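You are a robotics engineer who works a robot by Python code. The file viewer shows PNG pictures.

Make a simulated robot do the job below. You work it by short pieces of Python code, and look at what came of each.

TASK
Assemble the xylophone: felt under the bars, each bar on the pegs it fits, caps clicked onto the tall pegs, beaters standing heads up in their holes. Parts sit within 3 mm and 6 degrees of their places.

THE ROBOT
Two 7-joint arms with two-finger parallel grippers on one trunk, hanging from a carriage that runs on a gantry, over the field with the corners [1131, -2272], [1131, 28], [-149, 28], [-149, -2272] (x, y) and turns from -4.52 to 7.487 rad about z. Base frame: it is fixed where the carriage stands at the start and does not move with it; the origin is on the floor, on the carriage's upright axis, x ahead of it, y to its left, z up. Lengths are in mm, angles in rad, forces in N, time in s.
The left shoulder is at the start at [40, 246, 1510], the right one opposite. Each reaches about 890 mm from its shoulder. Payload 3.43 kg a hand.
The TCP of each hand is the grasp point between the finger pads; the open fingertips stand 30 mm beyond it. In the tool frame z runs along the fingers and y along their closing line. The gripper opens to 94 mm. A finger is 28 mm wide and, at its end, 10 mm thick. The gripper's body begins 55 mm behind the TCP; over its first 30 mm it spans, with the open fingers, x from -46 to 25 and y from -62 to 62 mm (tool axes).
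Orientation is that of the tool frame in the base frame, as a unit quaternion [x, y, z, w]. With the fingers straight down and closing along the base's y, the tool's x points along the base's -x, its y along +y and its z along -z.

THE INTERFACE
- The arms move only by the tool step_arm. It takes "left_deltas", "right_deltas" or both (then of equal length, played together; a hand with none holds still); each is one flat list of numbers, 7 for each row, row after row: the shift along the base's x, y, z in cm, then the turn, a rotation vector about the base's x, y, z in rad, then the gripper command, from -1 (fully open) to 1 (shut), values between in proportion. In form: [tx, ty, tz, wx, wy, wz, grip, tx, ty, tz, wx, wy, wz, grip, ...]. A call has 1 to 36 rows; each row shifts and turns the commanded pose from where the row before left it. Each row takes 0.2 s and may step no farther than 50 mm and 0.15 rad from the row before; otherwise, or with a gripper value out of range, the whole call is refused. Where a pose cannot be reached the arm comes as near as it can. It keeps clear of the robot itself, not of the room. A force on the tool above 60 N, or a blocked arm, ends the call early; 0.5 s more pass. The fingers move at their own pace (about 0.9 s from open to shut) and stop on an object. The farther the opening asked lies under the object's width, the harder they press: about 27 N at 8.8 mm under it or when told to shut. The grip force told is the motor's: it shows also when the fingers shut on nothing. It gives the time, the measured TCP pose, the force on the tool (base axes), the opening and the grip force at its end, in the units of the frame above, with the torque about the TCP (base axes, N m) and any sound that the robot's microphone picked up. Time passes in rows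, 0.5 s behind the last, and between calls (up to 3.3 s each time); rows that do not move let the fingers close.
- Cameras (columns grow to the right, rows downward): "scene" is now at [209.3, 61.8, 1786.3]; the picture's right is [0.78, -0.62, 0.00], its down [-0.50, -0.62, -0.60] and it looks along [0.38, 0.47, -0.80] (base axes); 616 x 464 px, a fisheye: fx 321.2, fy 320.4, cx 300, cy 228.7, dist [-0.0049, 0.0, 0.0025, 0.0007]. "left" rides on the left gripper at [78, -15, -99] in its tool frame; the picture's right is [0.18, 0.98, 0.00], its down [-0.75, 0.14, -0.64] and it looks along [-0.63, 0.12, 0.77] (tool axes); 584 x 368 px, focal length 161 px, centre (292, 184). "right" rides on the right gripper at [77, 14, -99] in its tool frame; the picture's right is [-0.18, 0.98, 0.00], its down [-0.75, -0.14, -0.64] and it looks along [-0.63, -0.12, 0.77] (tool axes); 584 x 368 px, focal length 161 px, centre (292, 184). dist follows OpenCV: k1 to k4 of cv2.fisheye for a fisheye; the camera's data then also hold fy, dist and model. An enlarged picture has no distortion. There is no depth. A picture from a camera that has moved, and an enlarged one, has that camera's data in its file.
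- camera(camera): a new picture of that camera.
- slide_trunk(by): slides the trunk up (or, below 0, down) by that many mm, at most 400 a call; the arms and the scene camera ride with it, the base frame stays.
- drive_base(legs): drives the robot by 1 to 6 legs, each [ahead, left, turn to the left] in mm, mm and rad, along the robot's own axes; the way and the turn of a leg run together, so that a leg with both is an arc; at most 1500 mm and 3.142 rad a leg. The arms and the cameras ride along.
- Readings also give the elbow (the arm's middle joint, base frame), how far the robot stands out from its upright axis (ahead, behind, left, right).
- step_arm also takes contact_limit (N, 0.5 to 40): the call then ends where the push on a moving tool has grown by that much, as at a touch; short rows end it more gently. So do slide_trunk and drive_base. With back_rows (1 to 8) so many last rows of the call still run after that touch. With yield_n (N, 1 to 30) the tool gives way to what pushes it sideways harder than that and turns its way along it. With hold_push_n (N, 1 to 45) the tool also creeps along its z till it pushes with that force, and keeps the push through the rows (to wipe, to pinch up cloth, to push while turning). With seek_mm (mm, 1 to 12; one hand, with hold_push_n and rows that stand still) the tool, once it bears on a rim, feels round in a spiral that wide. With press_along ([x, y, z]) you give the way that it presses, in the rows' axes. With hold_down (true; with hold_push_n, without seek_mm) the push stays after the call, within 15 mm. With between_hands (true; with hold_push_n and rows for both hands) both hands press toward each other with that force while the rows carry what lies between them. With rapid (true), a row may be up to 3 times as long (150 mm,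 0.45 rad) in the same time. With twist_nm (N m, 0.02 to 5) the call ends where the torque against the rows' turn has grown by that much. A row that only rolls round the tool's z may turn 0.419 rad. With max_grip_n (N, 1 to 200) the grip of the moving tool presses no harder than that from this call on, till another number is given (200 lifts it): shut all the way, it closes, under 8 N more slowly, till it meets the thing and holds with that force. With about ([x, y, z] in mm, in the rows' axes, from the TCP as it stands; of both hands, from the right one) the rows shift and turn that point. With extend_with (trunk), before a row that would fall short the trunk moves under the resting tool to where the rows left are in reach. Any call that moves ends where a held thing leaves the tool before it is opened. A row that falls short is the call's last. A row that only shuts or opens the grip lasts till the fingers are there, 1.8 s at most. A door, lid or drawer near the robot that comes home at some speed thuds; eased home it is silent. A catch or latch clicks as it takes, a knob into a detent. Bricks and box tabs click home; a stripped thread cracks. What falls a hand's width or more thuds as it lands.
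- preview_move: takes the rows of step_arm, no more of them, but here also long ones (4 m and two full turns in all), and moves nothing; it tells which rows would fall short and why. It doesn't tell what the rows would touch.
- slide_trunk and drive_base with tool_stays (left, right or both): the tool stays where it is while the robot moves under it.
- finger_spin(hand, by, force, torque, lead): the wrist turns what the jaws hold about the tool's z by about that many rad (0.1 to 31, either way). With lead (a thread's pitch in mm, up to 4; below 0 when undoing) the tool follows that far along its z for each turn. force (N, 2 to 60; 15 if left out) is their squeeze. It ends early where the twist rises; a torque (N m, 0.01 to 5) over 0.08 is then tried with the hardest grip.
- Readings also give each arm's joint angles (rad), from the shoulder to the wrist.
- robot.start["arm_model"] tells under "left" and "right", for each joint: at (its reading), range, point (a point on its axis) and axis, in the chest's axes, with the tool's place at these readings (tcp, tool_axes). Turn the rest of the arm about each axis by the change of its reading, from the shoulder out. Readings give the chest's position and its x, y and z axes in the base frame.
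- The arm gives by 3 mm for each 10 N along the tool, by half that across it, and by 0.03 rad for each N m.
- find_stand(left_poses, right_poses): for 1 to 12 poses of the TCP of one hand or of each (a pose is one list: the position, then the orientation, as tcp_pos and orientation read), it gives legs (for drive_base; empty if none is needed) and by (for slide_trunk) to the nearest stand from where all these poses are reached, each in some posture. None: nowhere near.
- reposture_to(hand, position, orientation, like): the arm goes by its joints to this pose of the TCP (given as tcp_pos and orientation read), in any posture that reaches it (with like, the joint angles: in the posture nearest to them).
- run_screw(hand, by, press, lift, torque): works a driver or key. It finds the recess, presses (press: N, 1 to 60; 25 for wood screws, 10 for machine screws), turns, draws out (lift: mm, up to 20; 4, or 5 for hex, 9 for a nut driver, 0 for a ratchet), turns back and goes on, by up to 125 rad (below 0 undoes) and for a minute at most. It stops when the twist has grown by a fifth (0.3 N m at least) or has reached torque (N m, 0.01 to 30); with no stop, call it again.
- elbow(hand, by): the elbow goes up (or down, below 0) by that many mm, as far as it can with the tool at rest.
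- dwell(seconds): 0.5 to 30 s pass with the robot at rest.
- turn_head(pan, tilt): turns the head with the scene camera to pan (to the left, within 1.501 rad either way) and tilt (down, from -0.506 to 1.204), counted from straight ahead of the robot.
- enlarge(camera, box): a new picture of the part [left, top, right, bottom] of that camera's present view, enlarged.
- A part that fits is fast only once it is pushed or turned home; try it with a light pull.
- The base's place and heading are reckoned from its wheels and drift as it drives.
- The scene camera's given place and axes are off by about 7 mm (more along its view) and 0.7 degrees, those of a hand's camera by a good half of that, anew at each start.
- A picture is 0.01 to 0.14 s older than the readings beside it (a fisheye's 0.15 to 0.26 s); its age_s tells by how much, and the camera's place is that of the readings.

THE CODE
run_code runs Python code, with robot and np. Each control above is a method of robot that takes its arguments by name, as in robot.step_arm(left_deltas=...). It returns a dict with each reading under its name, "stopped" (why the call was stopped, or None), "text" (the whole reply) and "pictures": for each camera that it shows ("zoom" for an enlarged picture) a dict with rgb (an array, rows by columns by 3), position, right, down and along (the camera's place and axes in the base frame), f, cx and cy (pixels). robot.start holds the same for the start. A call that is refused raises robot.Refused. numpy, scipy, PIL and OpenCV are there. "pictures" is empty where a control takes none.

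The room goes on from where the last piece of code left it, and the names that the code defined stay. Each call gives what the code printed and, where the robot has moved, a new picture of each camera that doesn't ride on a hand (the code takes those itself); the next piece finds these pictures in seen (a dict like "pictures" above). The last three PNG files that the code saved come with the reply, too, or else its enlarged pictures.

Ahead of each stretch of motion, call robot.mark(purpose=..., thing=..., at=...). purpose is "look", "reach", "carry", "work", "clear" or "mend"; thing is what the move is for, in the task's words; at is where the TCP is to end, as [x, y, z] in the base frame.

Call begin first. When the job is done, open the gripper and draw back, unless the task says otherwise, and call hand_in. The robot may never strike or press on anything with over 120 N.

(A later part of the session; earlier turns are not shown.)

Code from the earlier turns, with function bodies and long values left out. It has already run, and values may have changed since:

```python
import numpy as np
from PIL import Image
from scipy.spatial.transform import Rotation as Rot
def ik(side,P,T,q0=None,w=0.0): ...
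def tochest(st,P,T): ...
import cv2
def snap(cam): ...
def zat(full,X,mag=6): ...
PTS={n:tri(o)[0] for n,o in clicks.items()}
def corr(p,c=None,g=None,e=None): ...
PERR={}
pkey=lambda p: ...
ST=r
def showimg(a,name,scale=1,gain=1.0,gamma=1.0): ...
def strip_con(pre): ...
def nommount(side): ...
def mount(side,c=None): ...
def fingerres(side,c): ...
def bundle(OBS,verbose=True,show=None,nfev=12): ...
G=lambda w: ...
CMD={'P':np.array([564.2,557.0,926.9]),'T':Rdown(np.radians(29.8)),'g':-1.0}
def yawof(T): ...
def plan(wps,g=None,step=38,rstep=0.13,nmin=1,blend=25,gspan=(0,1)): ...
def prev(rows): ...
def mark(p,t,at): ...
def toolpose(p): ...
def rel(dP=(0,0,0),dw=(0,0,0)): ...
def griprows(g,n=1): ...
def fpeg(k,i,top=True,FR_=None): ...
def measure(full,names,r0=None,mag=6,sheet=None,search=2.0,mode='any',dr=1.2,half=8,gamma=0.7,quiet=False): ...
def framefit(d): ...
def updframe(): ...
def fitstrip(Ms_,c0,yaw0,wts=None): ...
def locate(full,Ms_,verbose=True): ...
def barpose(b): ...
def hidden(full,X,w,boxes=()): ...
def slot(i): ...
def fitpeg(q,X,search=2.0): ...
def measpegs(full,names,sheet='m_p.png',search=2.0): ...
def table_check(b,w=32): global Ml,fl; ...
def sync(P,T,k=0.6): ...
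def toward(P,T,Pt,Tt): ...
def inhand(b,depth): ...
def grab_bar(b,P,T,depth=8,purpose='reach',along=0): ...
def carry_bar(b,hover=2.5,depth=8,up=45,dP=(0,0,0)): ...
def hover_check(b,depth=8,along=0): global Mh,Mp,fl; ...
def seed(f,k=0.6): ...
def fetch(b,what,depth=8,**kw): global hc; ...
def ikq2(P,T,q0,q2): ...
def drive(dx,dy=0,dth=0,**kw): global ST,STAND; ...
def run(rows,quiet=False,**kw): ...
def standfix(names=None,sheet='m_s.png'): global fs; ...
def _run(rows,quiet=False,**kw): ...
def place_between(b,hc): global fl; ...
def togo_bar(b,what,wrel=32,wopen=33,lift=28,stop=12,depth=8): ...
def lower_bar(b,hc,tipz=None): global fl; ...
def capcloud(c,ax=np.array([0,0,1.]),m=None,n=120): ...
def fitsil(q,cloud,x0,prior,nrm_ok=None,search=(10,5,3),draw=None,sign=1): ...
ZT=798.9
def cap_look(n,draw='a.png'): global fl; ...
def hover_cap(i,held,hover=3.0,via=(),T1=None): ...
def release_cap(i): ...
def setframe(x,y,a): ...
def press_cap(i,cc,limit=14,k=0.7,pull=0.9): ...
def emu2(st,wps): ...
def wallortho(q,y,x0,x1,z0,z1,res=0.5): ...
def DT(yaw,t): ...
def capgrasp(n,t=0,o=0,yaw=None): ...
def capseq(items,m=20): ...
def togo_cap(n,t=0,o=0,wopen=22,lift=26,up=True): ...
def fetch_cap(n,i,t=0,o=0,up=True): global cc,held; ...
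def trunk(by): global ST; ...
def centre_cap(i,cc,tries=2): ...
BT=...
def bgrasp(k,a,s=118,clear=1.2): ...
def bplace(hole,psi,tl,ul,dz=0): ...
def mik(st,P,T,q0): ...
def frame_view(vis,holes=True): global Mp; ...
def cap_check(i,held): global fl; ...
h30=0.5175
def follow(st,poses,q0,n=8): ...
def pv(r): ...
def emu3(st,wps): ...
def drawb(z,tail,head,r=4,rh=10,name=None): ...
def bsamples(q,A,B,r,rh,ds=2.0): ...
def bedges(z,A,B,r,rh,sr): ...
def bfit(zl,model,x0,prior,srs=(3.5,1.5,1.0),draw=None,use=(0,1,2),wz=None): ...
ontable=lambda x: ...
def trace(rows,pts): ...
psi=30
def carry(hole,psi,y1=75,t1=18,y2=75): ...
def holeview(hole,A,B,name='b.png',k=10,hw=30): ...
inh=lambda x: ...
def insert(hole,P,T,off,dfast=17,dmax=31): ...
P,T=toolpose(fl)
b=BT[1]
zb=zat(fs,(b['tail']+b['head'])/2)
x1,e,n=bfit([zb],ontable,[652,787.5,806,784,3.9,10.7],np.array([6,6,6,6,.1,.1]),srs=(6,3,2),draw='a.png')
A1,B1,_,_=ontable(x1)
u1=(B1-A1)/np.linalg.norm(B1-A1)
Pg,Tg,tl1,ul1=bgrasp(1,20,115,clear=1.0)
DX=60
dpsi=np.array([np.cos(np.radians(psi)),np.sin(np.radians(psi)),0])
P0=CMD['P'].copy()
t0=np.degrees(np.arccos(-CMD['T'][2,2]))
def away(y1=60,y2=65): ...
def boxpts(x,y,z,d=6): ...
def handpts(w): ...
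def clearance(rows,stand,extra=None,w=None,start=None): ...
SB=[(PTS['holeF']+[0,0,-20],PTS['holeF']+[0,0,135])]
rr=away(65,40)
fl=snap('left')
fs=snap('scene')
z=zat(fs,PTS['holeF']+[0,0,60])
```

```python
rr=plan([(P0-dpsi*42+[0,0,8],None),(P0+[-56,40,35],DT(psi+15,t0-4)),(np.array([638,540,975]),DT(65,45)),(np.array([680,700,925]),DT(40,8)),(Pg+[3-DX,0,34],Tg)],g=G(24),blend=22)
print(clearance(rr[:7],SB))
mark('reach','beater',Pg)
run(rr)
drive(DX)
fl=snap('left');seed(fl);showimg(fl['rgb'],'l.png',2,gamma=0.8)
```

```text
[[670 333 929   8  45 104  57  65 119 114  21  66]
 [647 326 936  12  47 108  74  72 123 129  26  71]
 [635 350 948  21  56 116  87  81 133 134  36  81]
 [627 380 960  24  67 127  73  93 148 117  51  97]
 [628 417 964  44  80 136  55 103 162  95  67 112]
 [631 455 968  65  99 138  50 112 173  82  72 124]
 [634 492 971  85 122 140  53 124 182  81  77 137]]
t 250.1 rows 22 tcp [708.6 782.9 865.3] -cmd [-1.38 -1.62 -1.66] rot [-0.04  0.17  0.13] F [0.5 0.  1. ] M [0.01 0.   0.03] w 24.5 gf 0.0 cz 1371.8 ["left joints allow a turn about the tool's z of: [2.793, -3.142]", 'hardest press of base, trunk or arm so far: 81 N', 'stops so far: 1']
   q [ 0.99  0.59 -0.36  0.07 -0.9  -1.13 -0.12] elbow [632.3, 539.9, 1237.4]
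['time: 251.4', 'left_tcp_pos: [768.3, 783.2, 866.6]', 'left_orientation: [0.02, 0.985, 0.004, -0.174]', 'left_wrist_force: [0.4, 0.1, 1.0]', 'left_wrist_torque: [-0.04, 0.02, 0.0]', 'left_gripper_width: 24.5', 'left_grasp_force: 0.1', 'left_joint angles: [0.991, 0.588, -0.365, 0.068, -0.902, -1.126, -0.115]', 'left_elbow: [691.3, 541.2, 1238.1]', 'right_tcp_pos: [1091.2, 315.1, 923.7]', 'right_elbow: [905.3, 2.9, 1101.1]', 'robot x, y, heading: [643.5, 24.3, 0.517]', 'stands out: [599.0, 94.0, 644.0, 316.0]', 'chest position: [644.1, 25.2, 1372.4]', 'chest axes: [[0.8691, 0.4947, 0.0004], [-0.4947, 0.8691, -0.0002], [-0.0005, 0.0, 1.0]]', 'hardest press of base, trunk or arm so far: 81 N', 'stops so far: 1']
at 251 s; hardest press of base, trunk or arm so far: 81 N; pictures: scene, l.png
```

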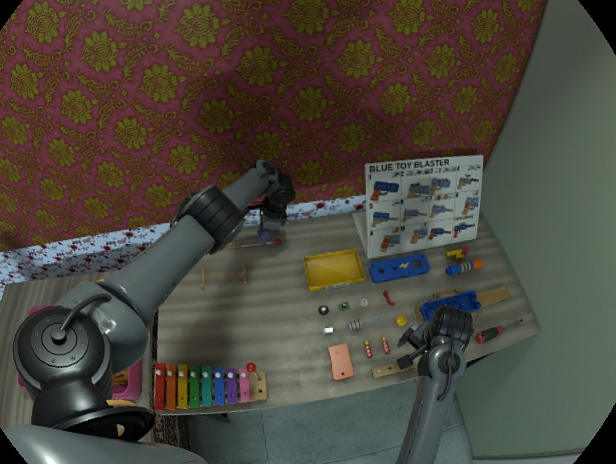

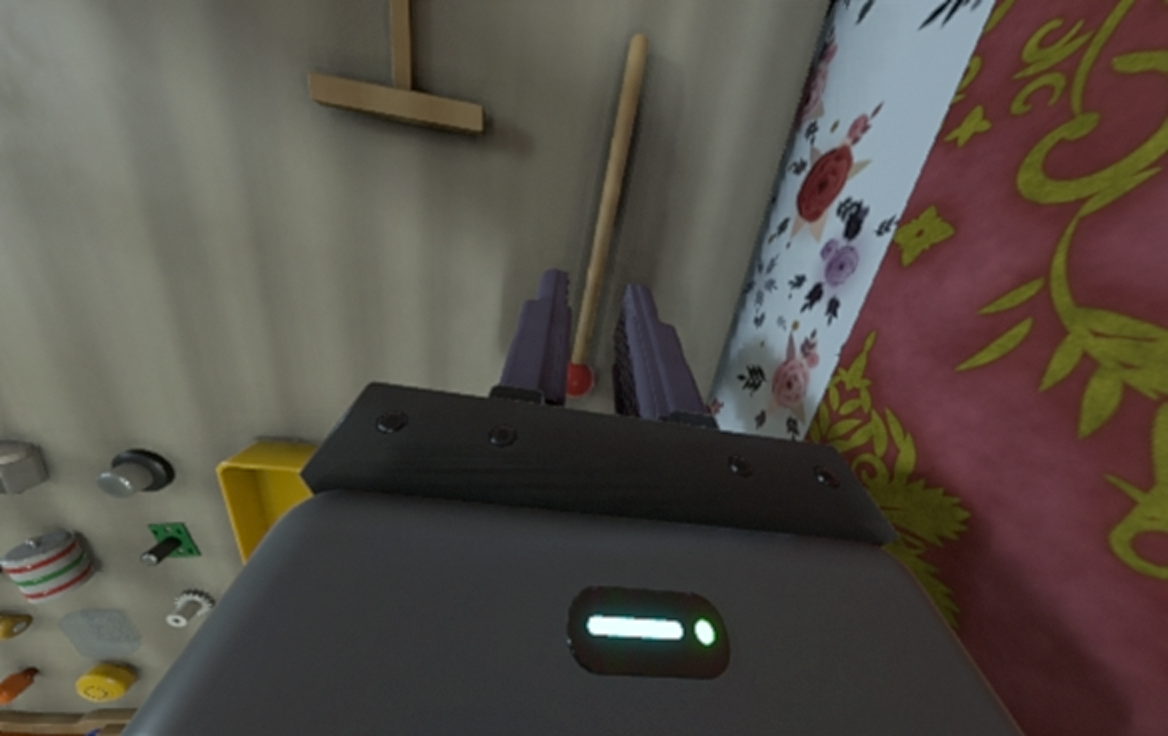

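```python
fl=snap('left');seed(fl);P,T=toolpose(fl);print(P-CMD['P'])
A,B=A1,B1;u=u1
zs={n:zat(fl,X) for n,X in {'tail':A+u*12,'mid':A+u*70,'head':B-u*12}.items()}
x1b,e,n=bfit(list(zs.values()),ontable,np.r_[x1[:4],4,10.7],np.array([5,5,5,5,.3,.3]),draw='a.png');print(x1b,e,n,np.linalg.norm(ontable(x1b)[1]-ontable(x1b)[0]))
A,B,_,_=ontable(x1b);u=(B-A)/np.linalg.norm(B-A);BT[1]={'tail':A-u*3.8-[0,0,.2],'head':B}
for a,s in((20,115),(20,112),(18,115)):
    Pg,Tg,tl1,ul1=bgrasp(1,a,s,clear=1.0);Pc,Tc=toward(P,T,Pg,Tg)
    print(a,s,Pg,prev(plan([(Pc+[0,0,14],Tc),(Pc,Tc)],step=12,blend=6)))
st1=(644.1,25.2,h30,1372.0);q_=np.array(ST['left_joint angles'])
Pg,Tg,tl1,ul1=bgrasp(1,20,115,clear=1.0)
print(ik('left',*tochest(st1,Pg,Tg),q0=q_),ik('left',*tochest(st1,CMD['P'],CMD['T']),q0=q_))
fs=snap('scene');z=zat(fs,np.array([1091,315,820.]),5);showimg(z['rgb'],'b.png',1.5,gamma=0.8)
fr=snap('right');showimg(fr['rgb'],'r.png',2)
```

```text
[ 0.07 -0.21 -0.77]
[649.78 791.92 806.3  784.58   4.02  10.88] 0.057 196 156.837390577392
20 115 [765.88 786.48 832.96] every row is in reach
20 112 [762.88 786.62 832.96] every row is in reach
18 115 [764.97 786.52 832.86] every row is in reach
(array([ 0.72,  0.53,  0.03,  0.39, -0.43, -1.37, -0.58]), np.float64(0.008132849113546803), np.float64(0.3515636676772979)) (array([ 0.83,  0.6 , -0.11,  0.32, -0.89, -1.32, -0.14]), np.float64(0.015965793078969125), np.float64(0.28628561965049626))
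at 251 s; hardest press of base, trunk or arm so far: 81 N; pictures: scene, a.png, b.png, r.png
```

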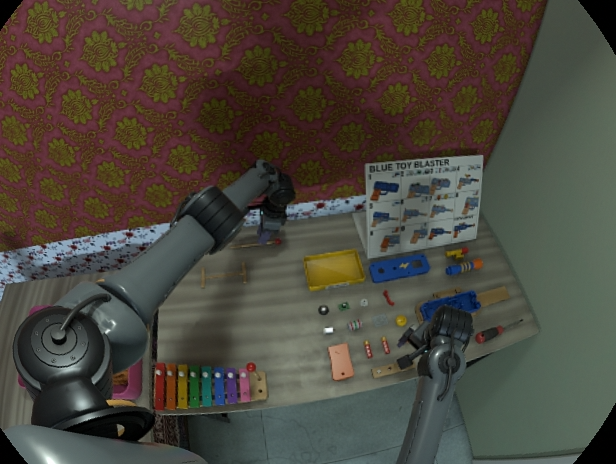

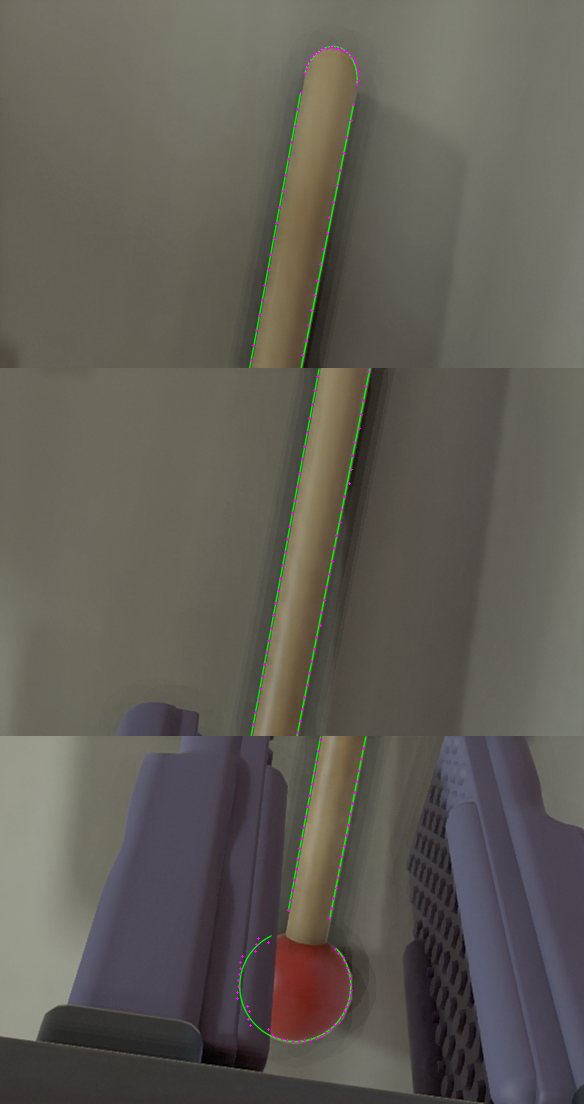

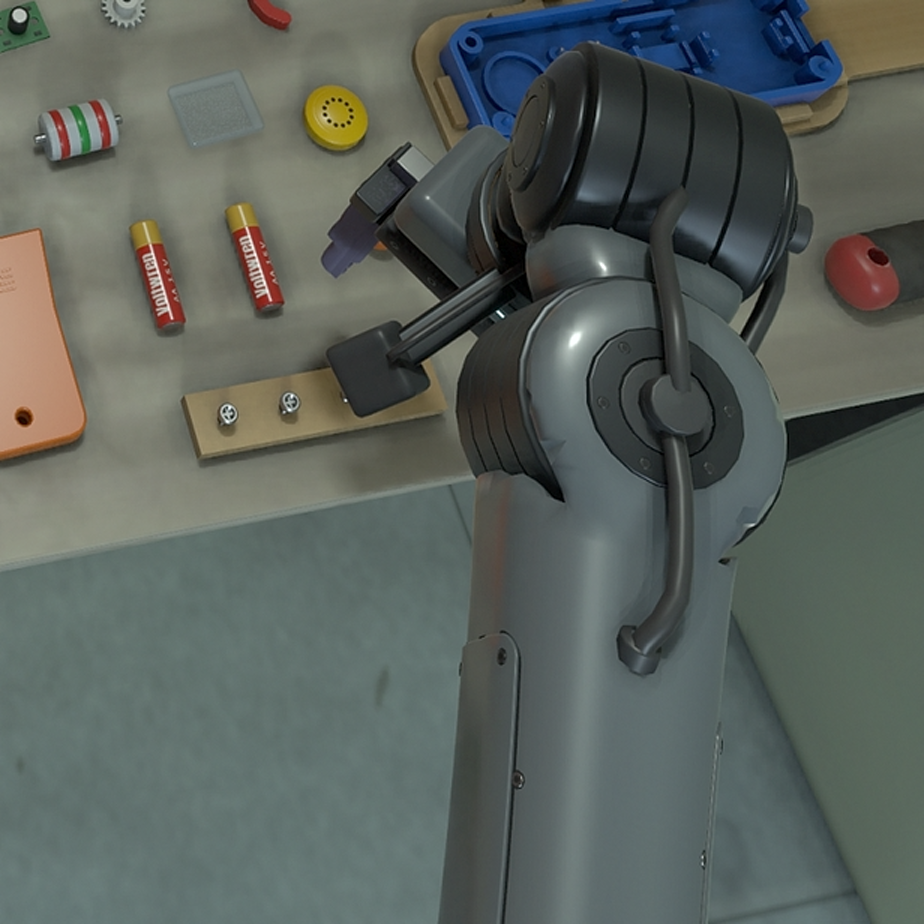

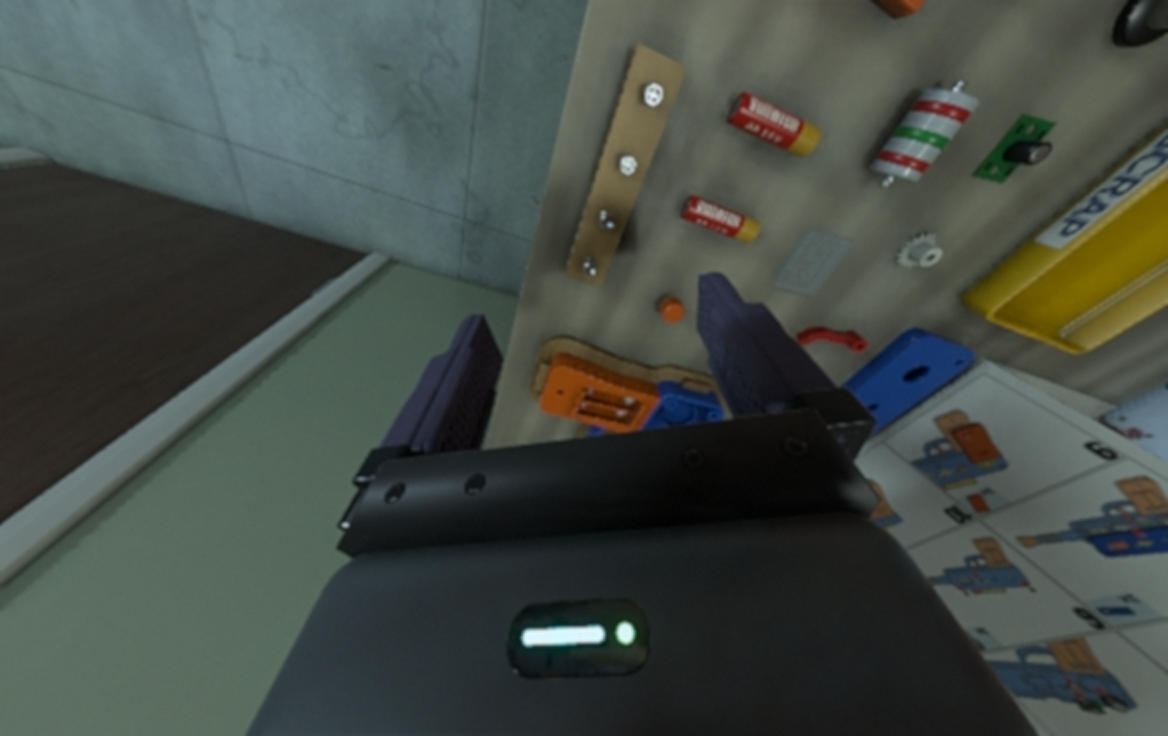

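```python
def fixz(fl,zs,x0,L=155.04):
    for it in range(2):
        x,e,n=bfit(zs,ontable,x0,np.array([5,5,5,5,.3,.3]),srs=(2,1));A,B,_,_=ontable(x);q=corr(fl)
        dz=(L/np.linalg.norm(B-A)-1)*(q['position'][2]-ZT-7);PERR[pkey(fl)][3:]+=np.c_[q['right'],q['down'],q['along']].T@[0,0,dz];x0=x
    x,e,n=bfit(zs,ontable,x0,np.array([5,5,5,5,.3,.3]),srs=(2,1));return x
x1b=fixz(fl,list(zs.values()),x1b);P,T=toolpose(fl);print(x1b,P,P-CMD['P'],np.degrees(Rot.from_matrix(T@CMD['T'].T).as_rotvec()))
A,B,_,_=ontable(x1b);u=(B-A)/np.linalg.norm(B-A);BT[1]={'tail':A-u*3.8-[0,0,.2],'head':B}
sync(P,T,0.7)
Pg,Tg,tl1,ul1=bgrasp(1,20,115,clear=1.0);print(Pg)
mark('reach','beater',Pg)
run(plan([(Pg+[0,0,14],Tg),(Pg,Tg)],step=10,blend=6),contact_limit=4)
fl=snap('left');seed(fl,0.2);P,T=toolpose(fl);print(P-Pg)
zs={n:zat(fl,X) for n,X in {'tail':A+u*12,'mid':A+u*70,'head':B-u*22}.items()}
x1c,e,n=bfit(list(zs.values()),ontable,x1b,np.array([2,2,2,2,.1,.1]),srs=(2,1),draw='a.png');print(x1c,e,n)
A_,B_,_,_=ontable(x1c);print(T.T@(A_-P),T.T@(B_-P))
showimg(fl['rgb'],'l.png',2,gamma=0.8)
```

```text
[650.75 791.68 805.47 784.41   3.98  10.79] [769.74 784.62 865.42] [ 0.06 -0.2  -2.85] [-0.03  0.06  0.09]
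[766.84 786.22 832.96]
t 253.4 rows 6 tcp [764.3 784.6 832.9] -cmd [-2.54 -1.62 -0.06] rot [-0.12  0.06  0.04] F [ 1.   0.  -0.2] M [-0.02  0.01 -0.02] w 24.5 gf 0.0 cz 1372.5 ["left joints allow a turn about the tool's z of: [2.443, -4.538]", 'hardest press of base, trunk or arm so far: 81 N', 'stops so far: 1']
   q [ 0.84  0.56 -0.13  0.2  -0.58 -1.25 -0.43] elbow [673.4, 529.2, 1201.8]
[-0.27 -0.86 -0.74]
[650.72 791.13 806.58 784.01   3.96  10.79] 0.04 136
[98.92  0.28 67.31] [-45.33   0.58   7.47]
at 253 s; hardest press of base, trunk or arm so far: 81 N; pictures: scene, a.png, l.png
```

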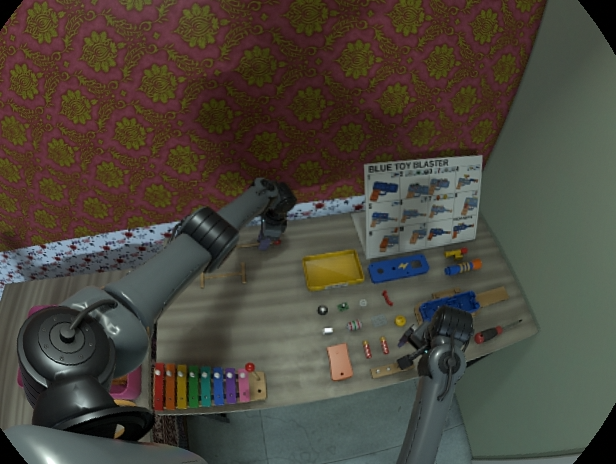

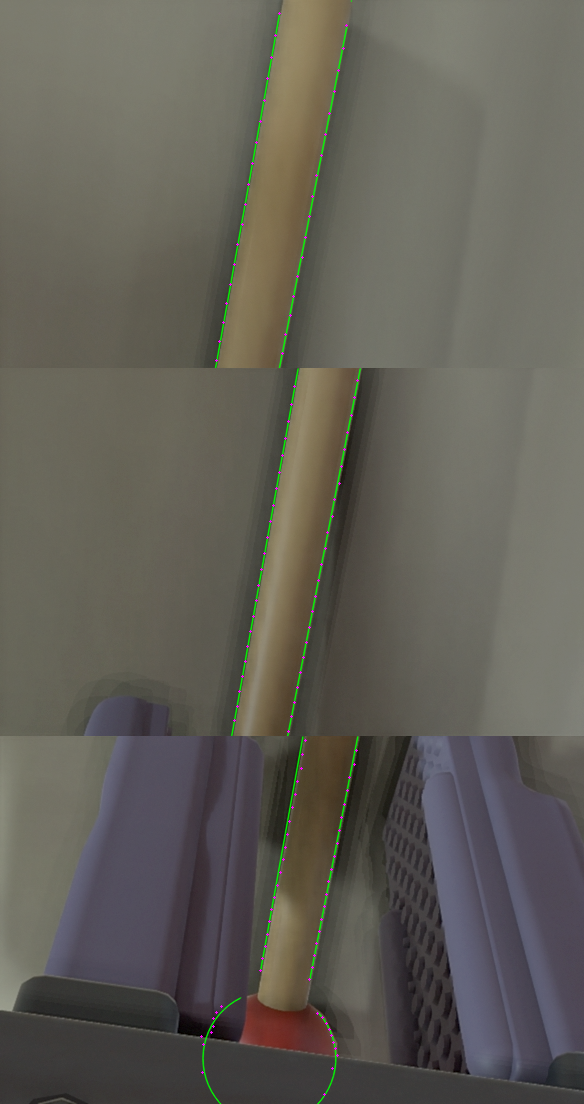

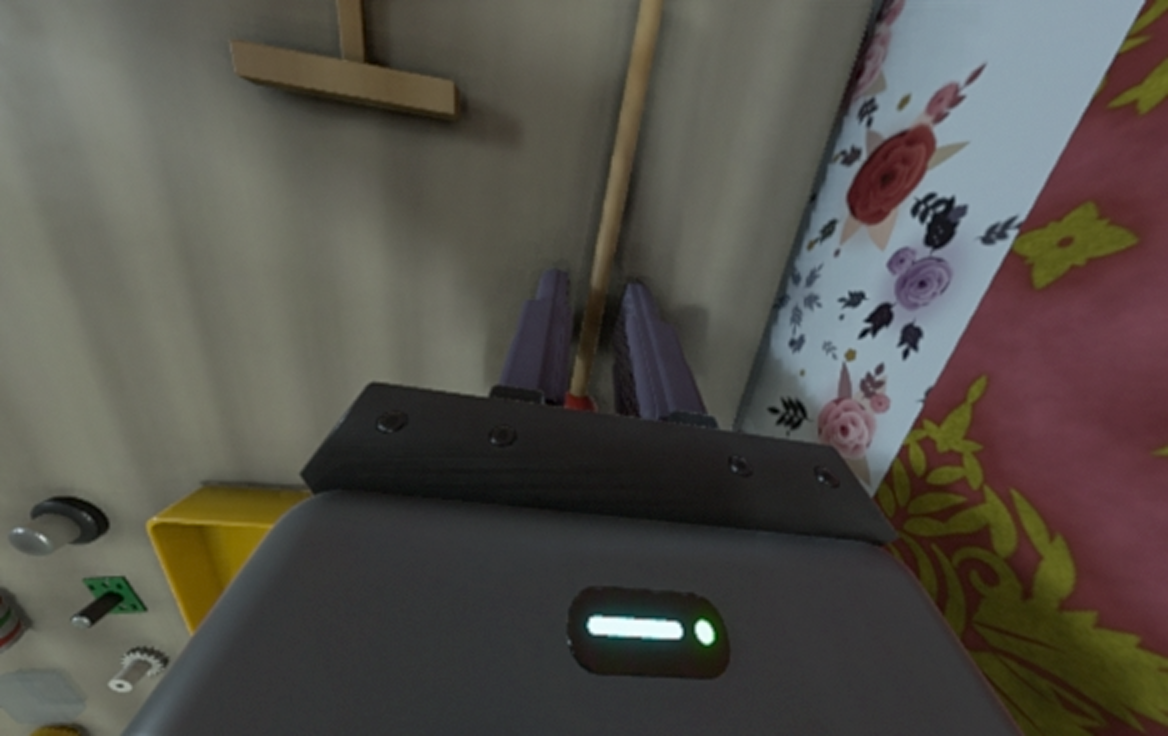

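```python
run(griprows(1,1))
fl=snap('left');seed(fl,0.2);P,T=toolpose(fl)
Bt=T.T@(B_-P);At=T.T@(A_-P);ul=(Bt-At)/np.linalg.norm(Bt-At);At=Bt-ul*155.4;At[1]=Bt[1]=-0.35;ul=(Bt-At)/np.linalg.norm(Bt-At);tl=At-3.8*ul;print(At,Bt,tl)
sync(P,T,0.8)
fs=snap('scene');Msc=measure(fs,['holeN'],search=3.2)
z=zat(fs,PTS['holeF']+[0,0,60])
sb=lambda x:(PTS['holeF']+[0,0,-20],PTS['holeF']+[x[0],x[1],135],3.8,10.7)
xs,e,n=bfit([z],sb,[0,0],np.array([10,10.]),srs=(8,3,1.5),use=(2,),draw='b.png');print(xs,e,n)
SB=[sb(xs)[:2]]
```

```text
t 254.2 rows 1 tcp [764.8 784.4 833.2] -cmd [-2.04 -1.82  0.24] rot [-0.12  0.06  0.04] F [ 0.  -0.3 -0.8] M [-0.02 -0.01  0.  ] w 6.1 gf 27.1 cz 1372.5 ["left joints allow a turn about the tool's z of: [2.443, -4.538]", 'hardest press of base, trunk or arm so far: 81 N', 'stops so far: 1']
   q [ 0.84  0.56 -0.12  0.2  -0.57 -1.25 -0.43] elbow [673.4, 529.2, 1201.8]
[97.92 -0.35 67.2 ] [-45.66  -0.35   7.75] [101.43  -0.35  68.65]
holeN     [-0.23  0.03  0.  ] r 4.67 rms 0.07
[ 0.15 -0.02] 0.153 50
at 254 s; hardest press of base, trunk or arm so far: 81 N; pictures: scene, b.png
```

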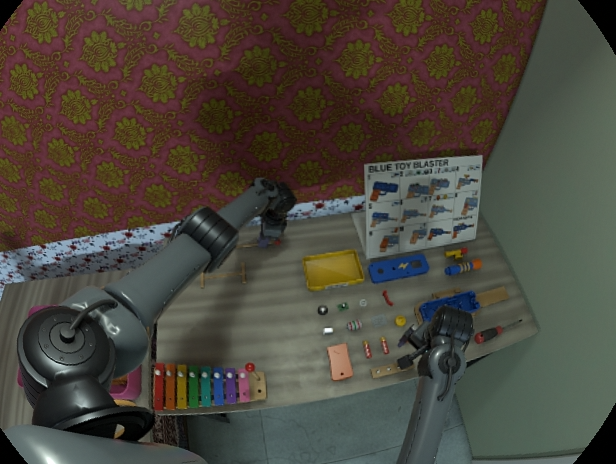

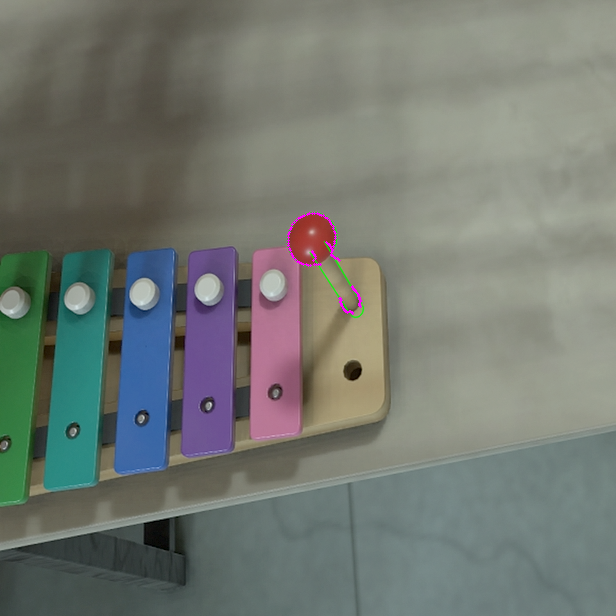

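```python
heldb=np.vstack([tl+ul*s+3.8*np.array(d) for s in np.arange(0,150,6) for d in([0,1,0],[0,-1,0],[.38,0,-.92],[-.38,0,.92])]+[Bt+10.7*np.array(d)/np.linalg.norm(d) for d in boxpts((-1,1),(-1,1),(-1,1),.6)])
def carry2w(psi,lift,xp=650):
    Ph,Th=bplace(PTS['holeN'],psi,tl,ul,12);t=np.degrees(np.arccos(-Th[2,2]))
    def attail(X,yaw,tt):
        T=DT(yaw,tt);return (np.array(X,float)-T@tl,T)
    return [(CMD['P']+[-4,-6,lift],CMD['T']),(np.array([720,690,965.]),DT(60,18)),attail([670,560,880],72,t-6),attail([xp,390,882],psi+20,t),attail([xp+12,322,875],psi+5,t),(Ph+[-2,0,20],Th),(Ph,Th)]
for st in[(644.1,25.2,h30,1372.5),(644.1,25.2,h30,1427),(584,25.2,h30,1427)]:
  for psi in(20,30,40):
    w=carry2w(psi,55);Pd=w[-1][0]-[0,0,37]
    o=follow(st,w+[(Pd,w[-1][1])],np.array(ST['left_joint angles']),n=4)
    print(st[0],st[3],psi,emu2(st,w+[(Pd,w[-1][1])]),[(float(x[1]),float(x[2])) for x in o],o[-1][0])
```

```text
644.1 1372.5 20 : row 4, 5, 6, 7, 8 (row 4: the arm would meet the robot's body; short by 90.0 mm and 0.279 rad; an [(0.0, 0.06), (0.0, 0.13), (0.0, 0.07), (0.0, 0.13), (0.0, 0.16), (0.0, 0.2), (0.0, 0.28)] [-0.71  0.94 -1.08  2.13  1.13  0.09  0.35]
644.1 1372.5 30 : row 4, 5, 6, 7, 8 (row 4: the arm would meet the robot's body; short by 87.0 mm and 0.192 rad; an [(0.0, 0.06), (0.0, 0.13), (0.0, 0.05), (0.0, 0.07), (0.0, 0.16), (0.0, 0.2), (0.0, 0.28)] [-0.81  0.76 -0.94  2.13  1.14  0.09  0.28]
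644.1 1372.5 40 ok [(0.0, 0.06), (0.0, 0.13), (0.0, 0.05), (0.0, 0.05), (0.0, 0.13), (0.0, 0.21), (0.0, 0.24)] [-0.89  0.55 -0.83  2.12  1.14  0.11  0.21]
644.1 1427 20 ok [(0.0, 0.06), (0.0, 0.3), (0.0, 0.16), (0.0, 0.2), (0.0, 0.27), (0.0, 0.34), (0.0, 0.37)] [-0.67  0.84 -1.03  1.93  1.06  0.13  0.44]
644.1 1427 30 ok [(0.0, 0.06), (0.0, 0.3), (0.0, 0.12), (0.0, 0.14), (0.0, 0.24), (0.0, 0.32), (0.0, 0.36)] [-0.77  0.67 -0.9   1.93  1.07  0.13  0.38]
644.1 1427 40 ok [(0.0, 0.06), (0.0, 0.3), (0.0, 0.11), (0.0, 0.11), (0.0, 0.18), (0.0, 0.26), (0.0, 0.29)] [-0.83  0.47 -0.79  1.92  1.08  0.14  0.32]
584 1427 20 : row 1 (row 1: the arm is stretched; short by 19.0 mm and 0.0 rad; another posture of the arm reac [(0.0, 0.36), (0.0, 0.36), (0.0, 0.27), (0.0, 0.29), (0.0, 0.32), (0.0, 0.37), (0.0, 0.46)] [-0.56  0.77 -1.02  1.95  0.98  0.02  0.38]
584 1427 30 : row 1 (row 1: the arm is stretched; short by 19.0 mm and 0.0 rad; another posture of the arm reac [(0.0, 0.36), (0.0, 0.36), (0.0, 0.25), (0.0, 0.26), (0.0, 0.33), (0.0, 0.39), (0.0, 0.44)] [-0.66  0.59 -0.89  1.93  1.    0.03  0.3 ]
584 1427 40 : row 1 (row 1: the arm is stretched; short by 19.0 mm and 0.0 rad; another posture of the arm reac [(0.0, 0.36), (0.0, 0.36), (0.0, 0.24), (0.0, 0.24), (0.0, 0.29), (0.0, 0.37), (0.0, 0.4)] [-0.73  0.39 -0.78  1.91  1.02  0.06  0.22]
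at 254 s; hardest press of base, trunk or arm so far: 81 N; pictures: scene
```

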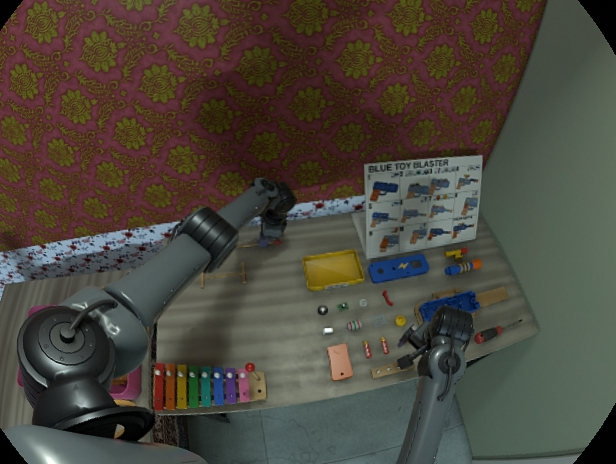

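```python
psi=28
mark('carry','beater',bplace(PTS['holeN'],psi,tl,ul,-24)[0])
trunk(70)
w=carry2w(psi,0)[1:]
rr=plan(w,blend=30);print(len(rr),pv(rr[:36]))
print(clearance(rr,SB,extra=heldb,w=6))
st2=(644.1,25.2,h30,ST['chest position'][2])
for x in follow(st2,[(CMD['P'],CMD['T'])]+w,np.array(ST['left_joint angles']),n=4):print(x)
fl=snap('left');showimg(fl['rgb'],'l.png',2,gamma=0.8)
```

```text
trunk [643.1, 24.2, 1441.7] [ 0.1  1.2 70. ] [1091.7, 315.0, 991.6] None
26 ok
[[ 765  782  905  403  401   72  360  376  141  380  402  193  422  403   70]
 [ 761  774  910  393  392   75  350  367  145  364  387  195  409  385   69]
 [ 756  764  917  380  382   80  336  357  152  344  368  199  389  365   68]
 [ 751  754  923  368  372   87  322  348  161  324  349  203  370  345   67]
 [ 747  744  929  357  362   94  309  340  170  304  331  207  351  327   65]
 [ 742  735  936  345  354  101  297  332  180  285  314  210  333  310   65]
 [ 737  725  942  333  345  108  285  323  187  266  298  212  316  295   64]
 [ 732  715  949  322  337  113  274  314  192  249  283  211  300  281   64]
 [ 727  705  955  311  330  119  263  307  198  232  269  211  286  268   64]
 [ 723  695  961  299  323  125  253  301  203  216  257  211  274  258   65]
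 [ 716  680  968  281  311  131  234  285  208  194  238  207  262  246   65]
 [ 707  657  974  254  290  137  203  260  211  163  211  197  249  233   64]
 [ 698  634  980  227  268  144  170  235  210  131  185  187  238  221   64]
 [ 690  610  986  201  247  150  139  213  209  103  161  178  228  211   65]
 [ 681  587  992  177  227  158  110  192  208   79  140  168  218  201   67]
 [ 672  564  998  154  208  165   85  174  207   59  121  159  209  192   72]
 [ 664  535 1002  128  189  172   64  156  203   50  103  153  190  173   77]
 [ 657  499 1002  102  169  176   49  142  201   51   90  150  156  140   81]
 [ 650  462 1002   83  151  177   45  138  199   53   87  147  122  105   81]
 [ 643  425 1002   66  134  178   43  136  197   64   87  145   88   71   82]
 [ 637  388 1002   49  122  178   55  135  195   86   94  142   59   37   82]
 [ 636  354 1000   33  116  177   83  136  192  112   94  139   38   22   81]
 [ 641  324  996   31  114  173  108  139  188  136   92  135   30   20   77]
 [ 661  309  987   22  107  164  107  131  179  138  115  126   23   23   68]
 [ 678  309  971    7   94  148   86  114  163  121   93  110   18   18   52]
 [ 679  309  961    5   85  137   81  104  153  121   83  100   18   40   42]]
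(array([-0.19,  1.03,  0.01,  1.65, -1.05, -0.66,  1.87]), np.float64(0.0), np.float64(0.08))
(array([-0.8 ,  0.32, -0.08,  2.16,  0.85, -0.48,  0.33]), np.float64(0.0), np.float64(0.35))
(array([-1.01,  0.64, -0.67,  2.16,  1.19,  0.06,  0.37]), np.float64(0.0), np.float64(0.15))
(array([-0.91,  0.76, -0.92,  2.11,  1.2 ,  0.16,  0.33]), np.float64(0.0), np.float64(0.16))
(array([-0.79,  0.78, -0.96,  2.08,  1.13,  0.1 ,  0.32]), np.float64(0.0), np.float64(0.27))
(array([-0.77,  0.74, -0.94,  2.01,  1.1 ,  0.11,  0.35]), np.float64(0.0), np.float64(0.34))
at 256 s; hardest press of base, trunk or arm so far: 81 N; pictures: scene, l.png
```

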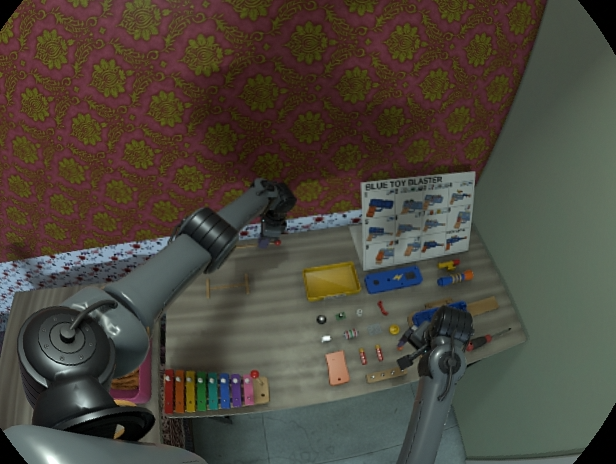

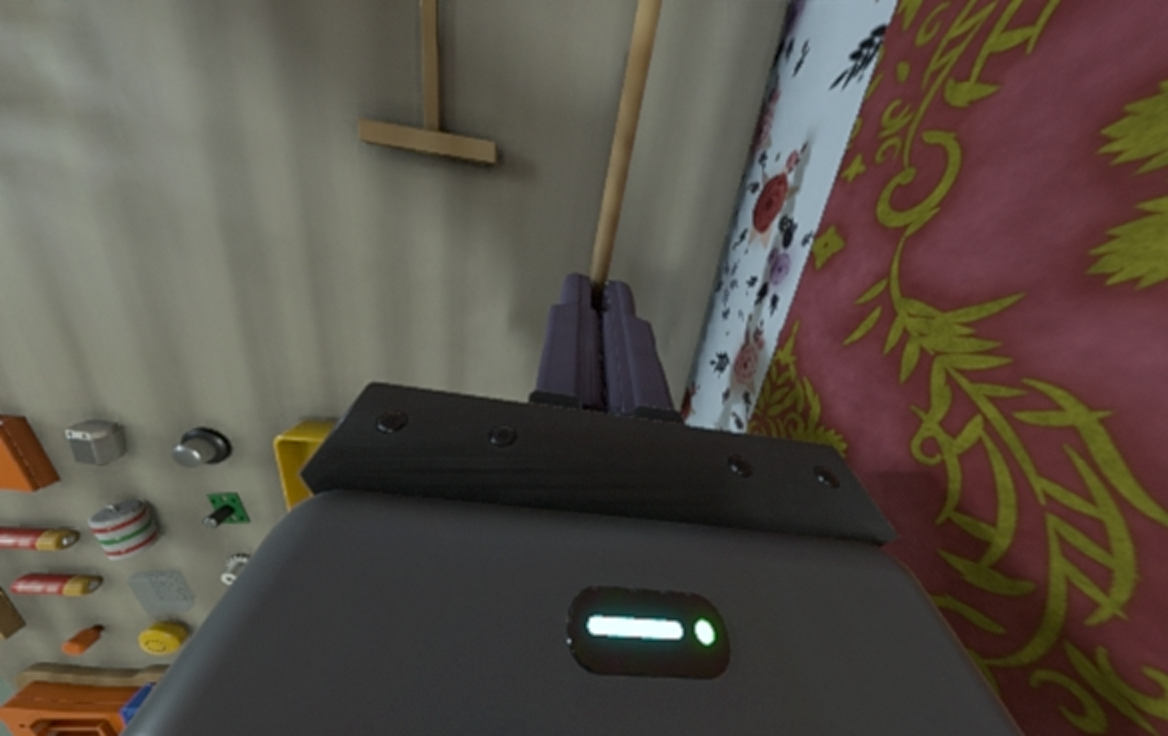

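```python
psi=25
w=carry2w(psi,0,xp=647)[1:];w[3]=(w[3][0]+[0,-7,0],w[3][1]);w[4]=(w[4][0]+[-1,-3,0],w[4][1])
rr=plan(w,blend=26,step=34);print(len(rr),pv(rr[:36]));print(clearance(rr,SB,extra=heldb,w=6)[-8:])
run(rr)
fl=snap('left');seed(fl);showimg(fl['rgb'],'l.png',2,gamma=0.8)
P,T=toolpose(fl);print(P-CMD['P'],P+T@tl-PTS['holeN'],T@ul)
fs,z=holeview(PTS['holeN'],P+T@At,P+T@Bt)
Image.fromarray(cv2.resize(drawb(z,P+T@At,P+T@Bt,3.7,10.6),None,fx=1.5,fy=1.5,interpolation=cv2.INTER_CUBIC)).save('c.png')
```

```text
27 ok
[[ 644  441 1002   76  141  177   46  137  198   63   86  146  103   85   82]
 [ 637  408 1002   59  129  178   51  135  196   80   88  144   75   56   82]
 [ 632  375 1001   46  119  178   72  135  194  102   96  141   53   31   82]
 [ 633  342  999   35  115  176   99  136  191  127   93  138   37   21   80]
 [ 640  313  995   34  114  171  118  138  187  147   92  134   33   22   76]
 [ 663  306  985   21  106  162  104  129  177  136  112  124   26   21   66]
 [ 677  309  970    8   94  146   85  111  162  121   64  109   19   16   51]
 [ 679  310  961    5   85  137   80  102  153  119   55  100   18   40   42]]
t 261.5 rows 27 tcp [677.5 310.6 961.1] -cmd [-1.24  0.56  0.42] rot [-0.06 -0.02  0.26] F [ 0.5  0.  -0.7] M [ 0.    0.03 -0.01] w 6.1 gf 27.4 cz 1441.6 ["left joints allow a turn about the tool's z of: [3.316, -2.793]", 'hardest press of base, trunk or arm so far: 81 N', 'stops so far: 1']
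   q [-0.91  0.7  -0.74  2.03  0.91  0.17  0.32] elbow [284.0, 339.3, 1256.3]
[-0.14  0.74 -0.15] [ 0.04  0.49 11.87] [-0.  0.  1.]
at 261 s; hardest press of base, trunk or arm so far: 81 N; pictures: scene, l.png, b.png, c.png
```

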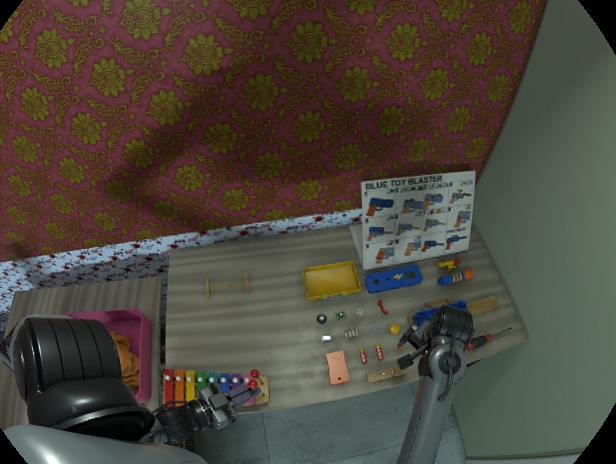

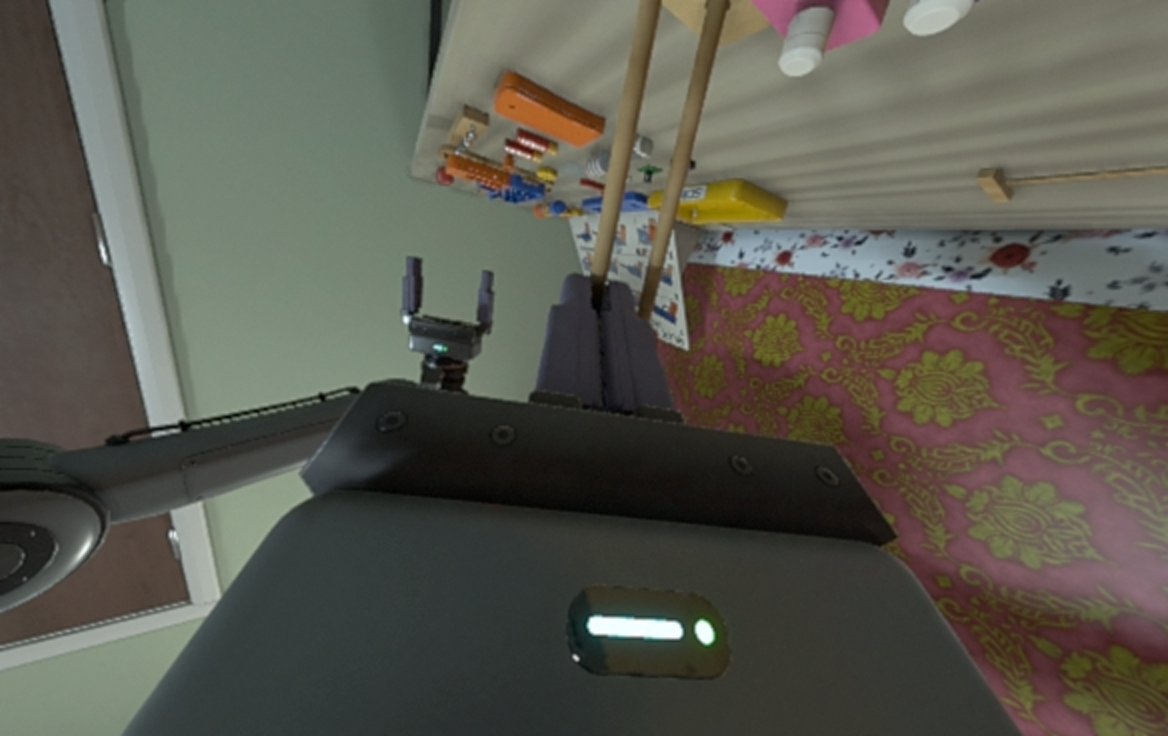

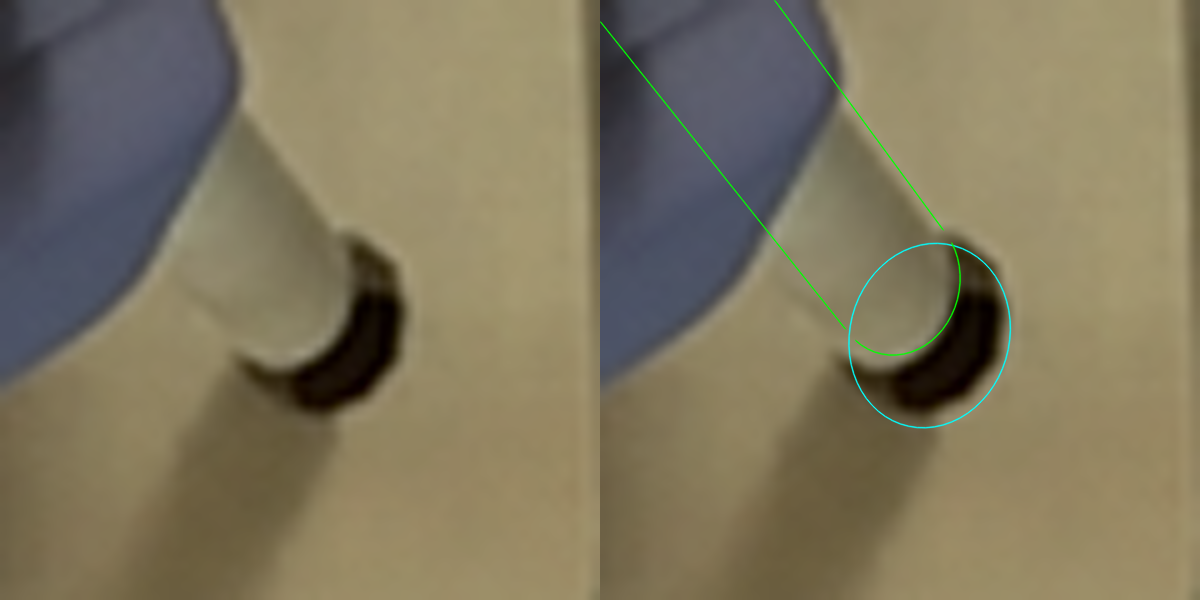

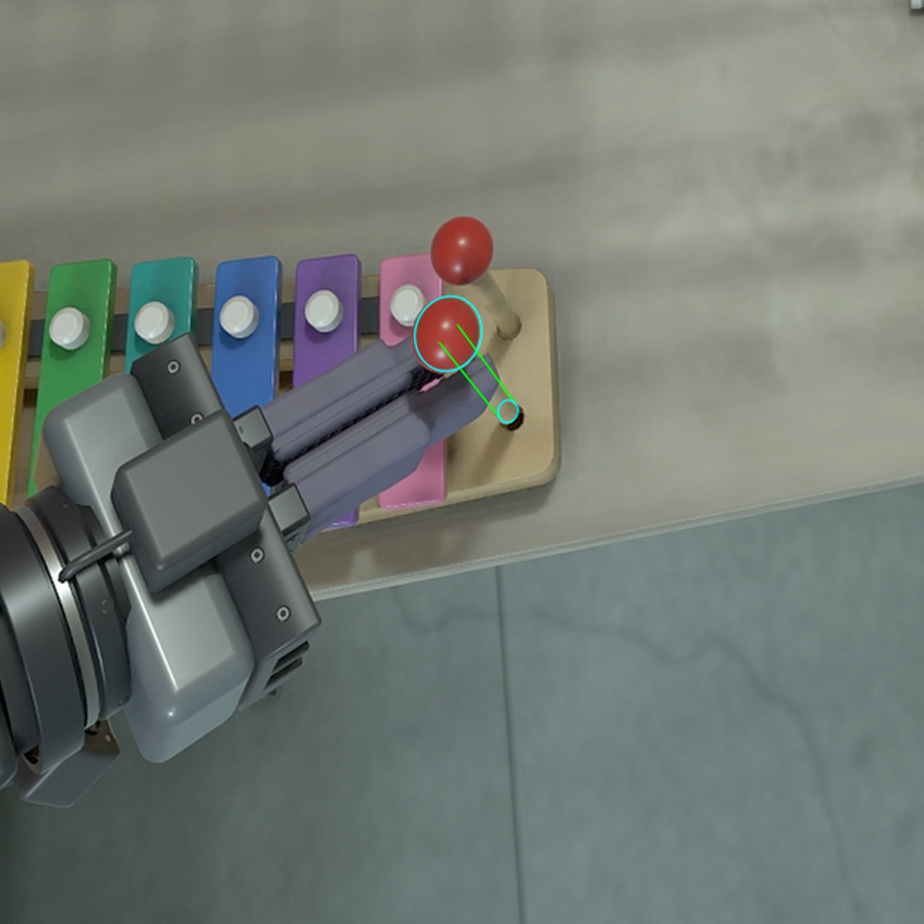

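```python
mark('carry','beater',bplace(PTS['holeN'],psi,tl,ul,-24)[0])
r=insert(PTS['holeN'],P,T,(0.6,0.6),dfast=19,dmax=28)
fl=snap('left');seed(fl);showimg(fl['rgb'],'l.png',2,gamma=0.8)
P,T=toolpose(fl);print(P-CMD['P'],P+T@tl-PTS['holeN'],T@ul)
fs,z=holeview(PTS['holeN'],P+T@At,P+T@Bt);showimg(z['rgb'],'c.png',1.5,gamma=0.8)
```

```text
STOPPED: stopped in row 6 (left hand): the force on the tool changed by as much as was asked; the commanded pose now lies on the row's line, as far along as the tool got
t 263.1 rows 16 tcp [677.8 311.8 948. ] -cmd [0. 0. 0.] rot [0. 0. 0.] F [0.1 1.  0.5] M [-0.03 -0.02  0.05] w 6.1 gf 27.3 cz 1441.5 ["left joints allow a turn about the tool's z of: [3.491, -2.793]", 'hardest press of base, trunk or arm so far: 81 N', 'stops so far: 1', "stopped in row 6 (left hand): the force on the tool changed by as much as was asked; the commanded pose now lies on the row's line, as far along as the tool got"]
   q [-0.89  0.68 -0.74  1.99  0.9   0.18  0.34] elbow [286.0, 330.9, 1251.3]
depth 1.2
[-0.42  0.54 -0.65] [ 0.12  0.88 -1.36] [0. 0. 1.]
at 263 s; hardest press of base, trunk or arm so far: 81 N; pictures: scene, l.png, b.png, c.png
```

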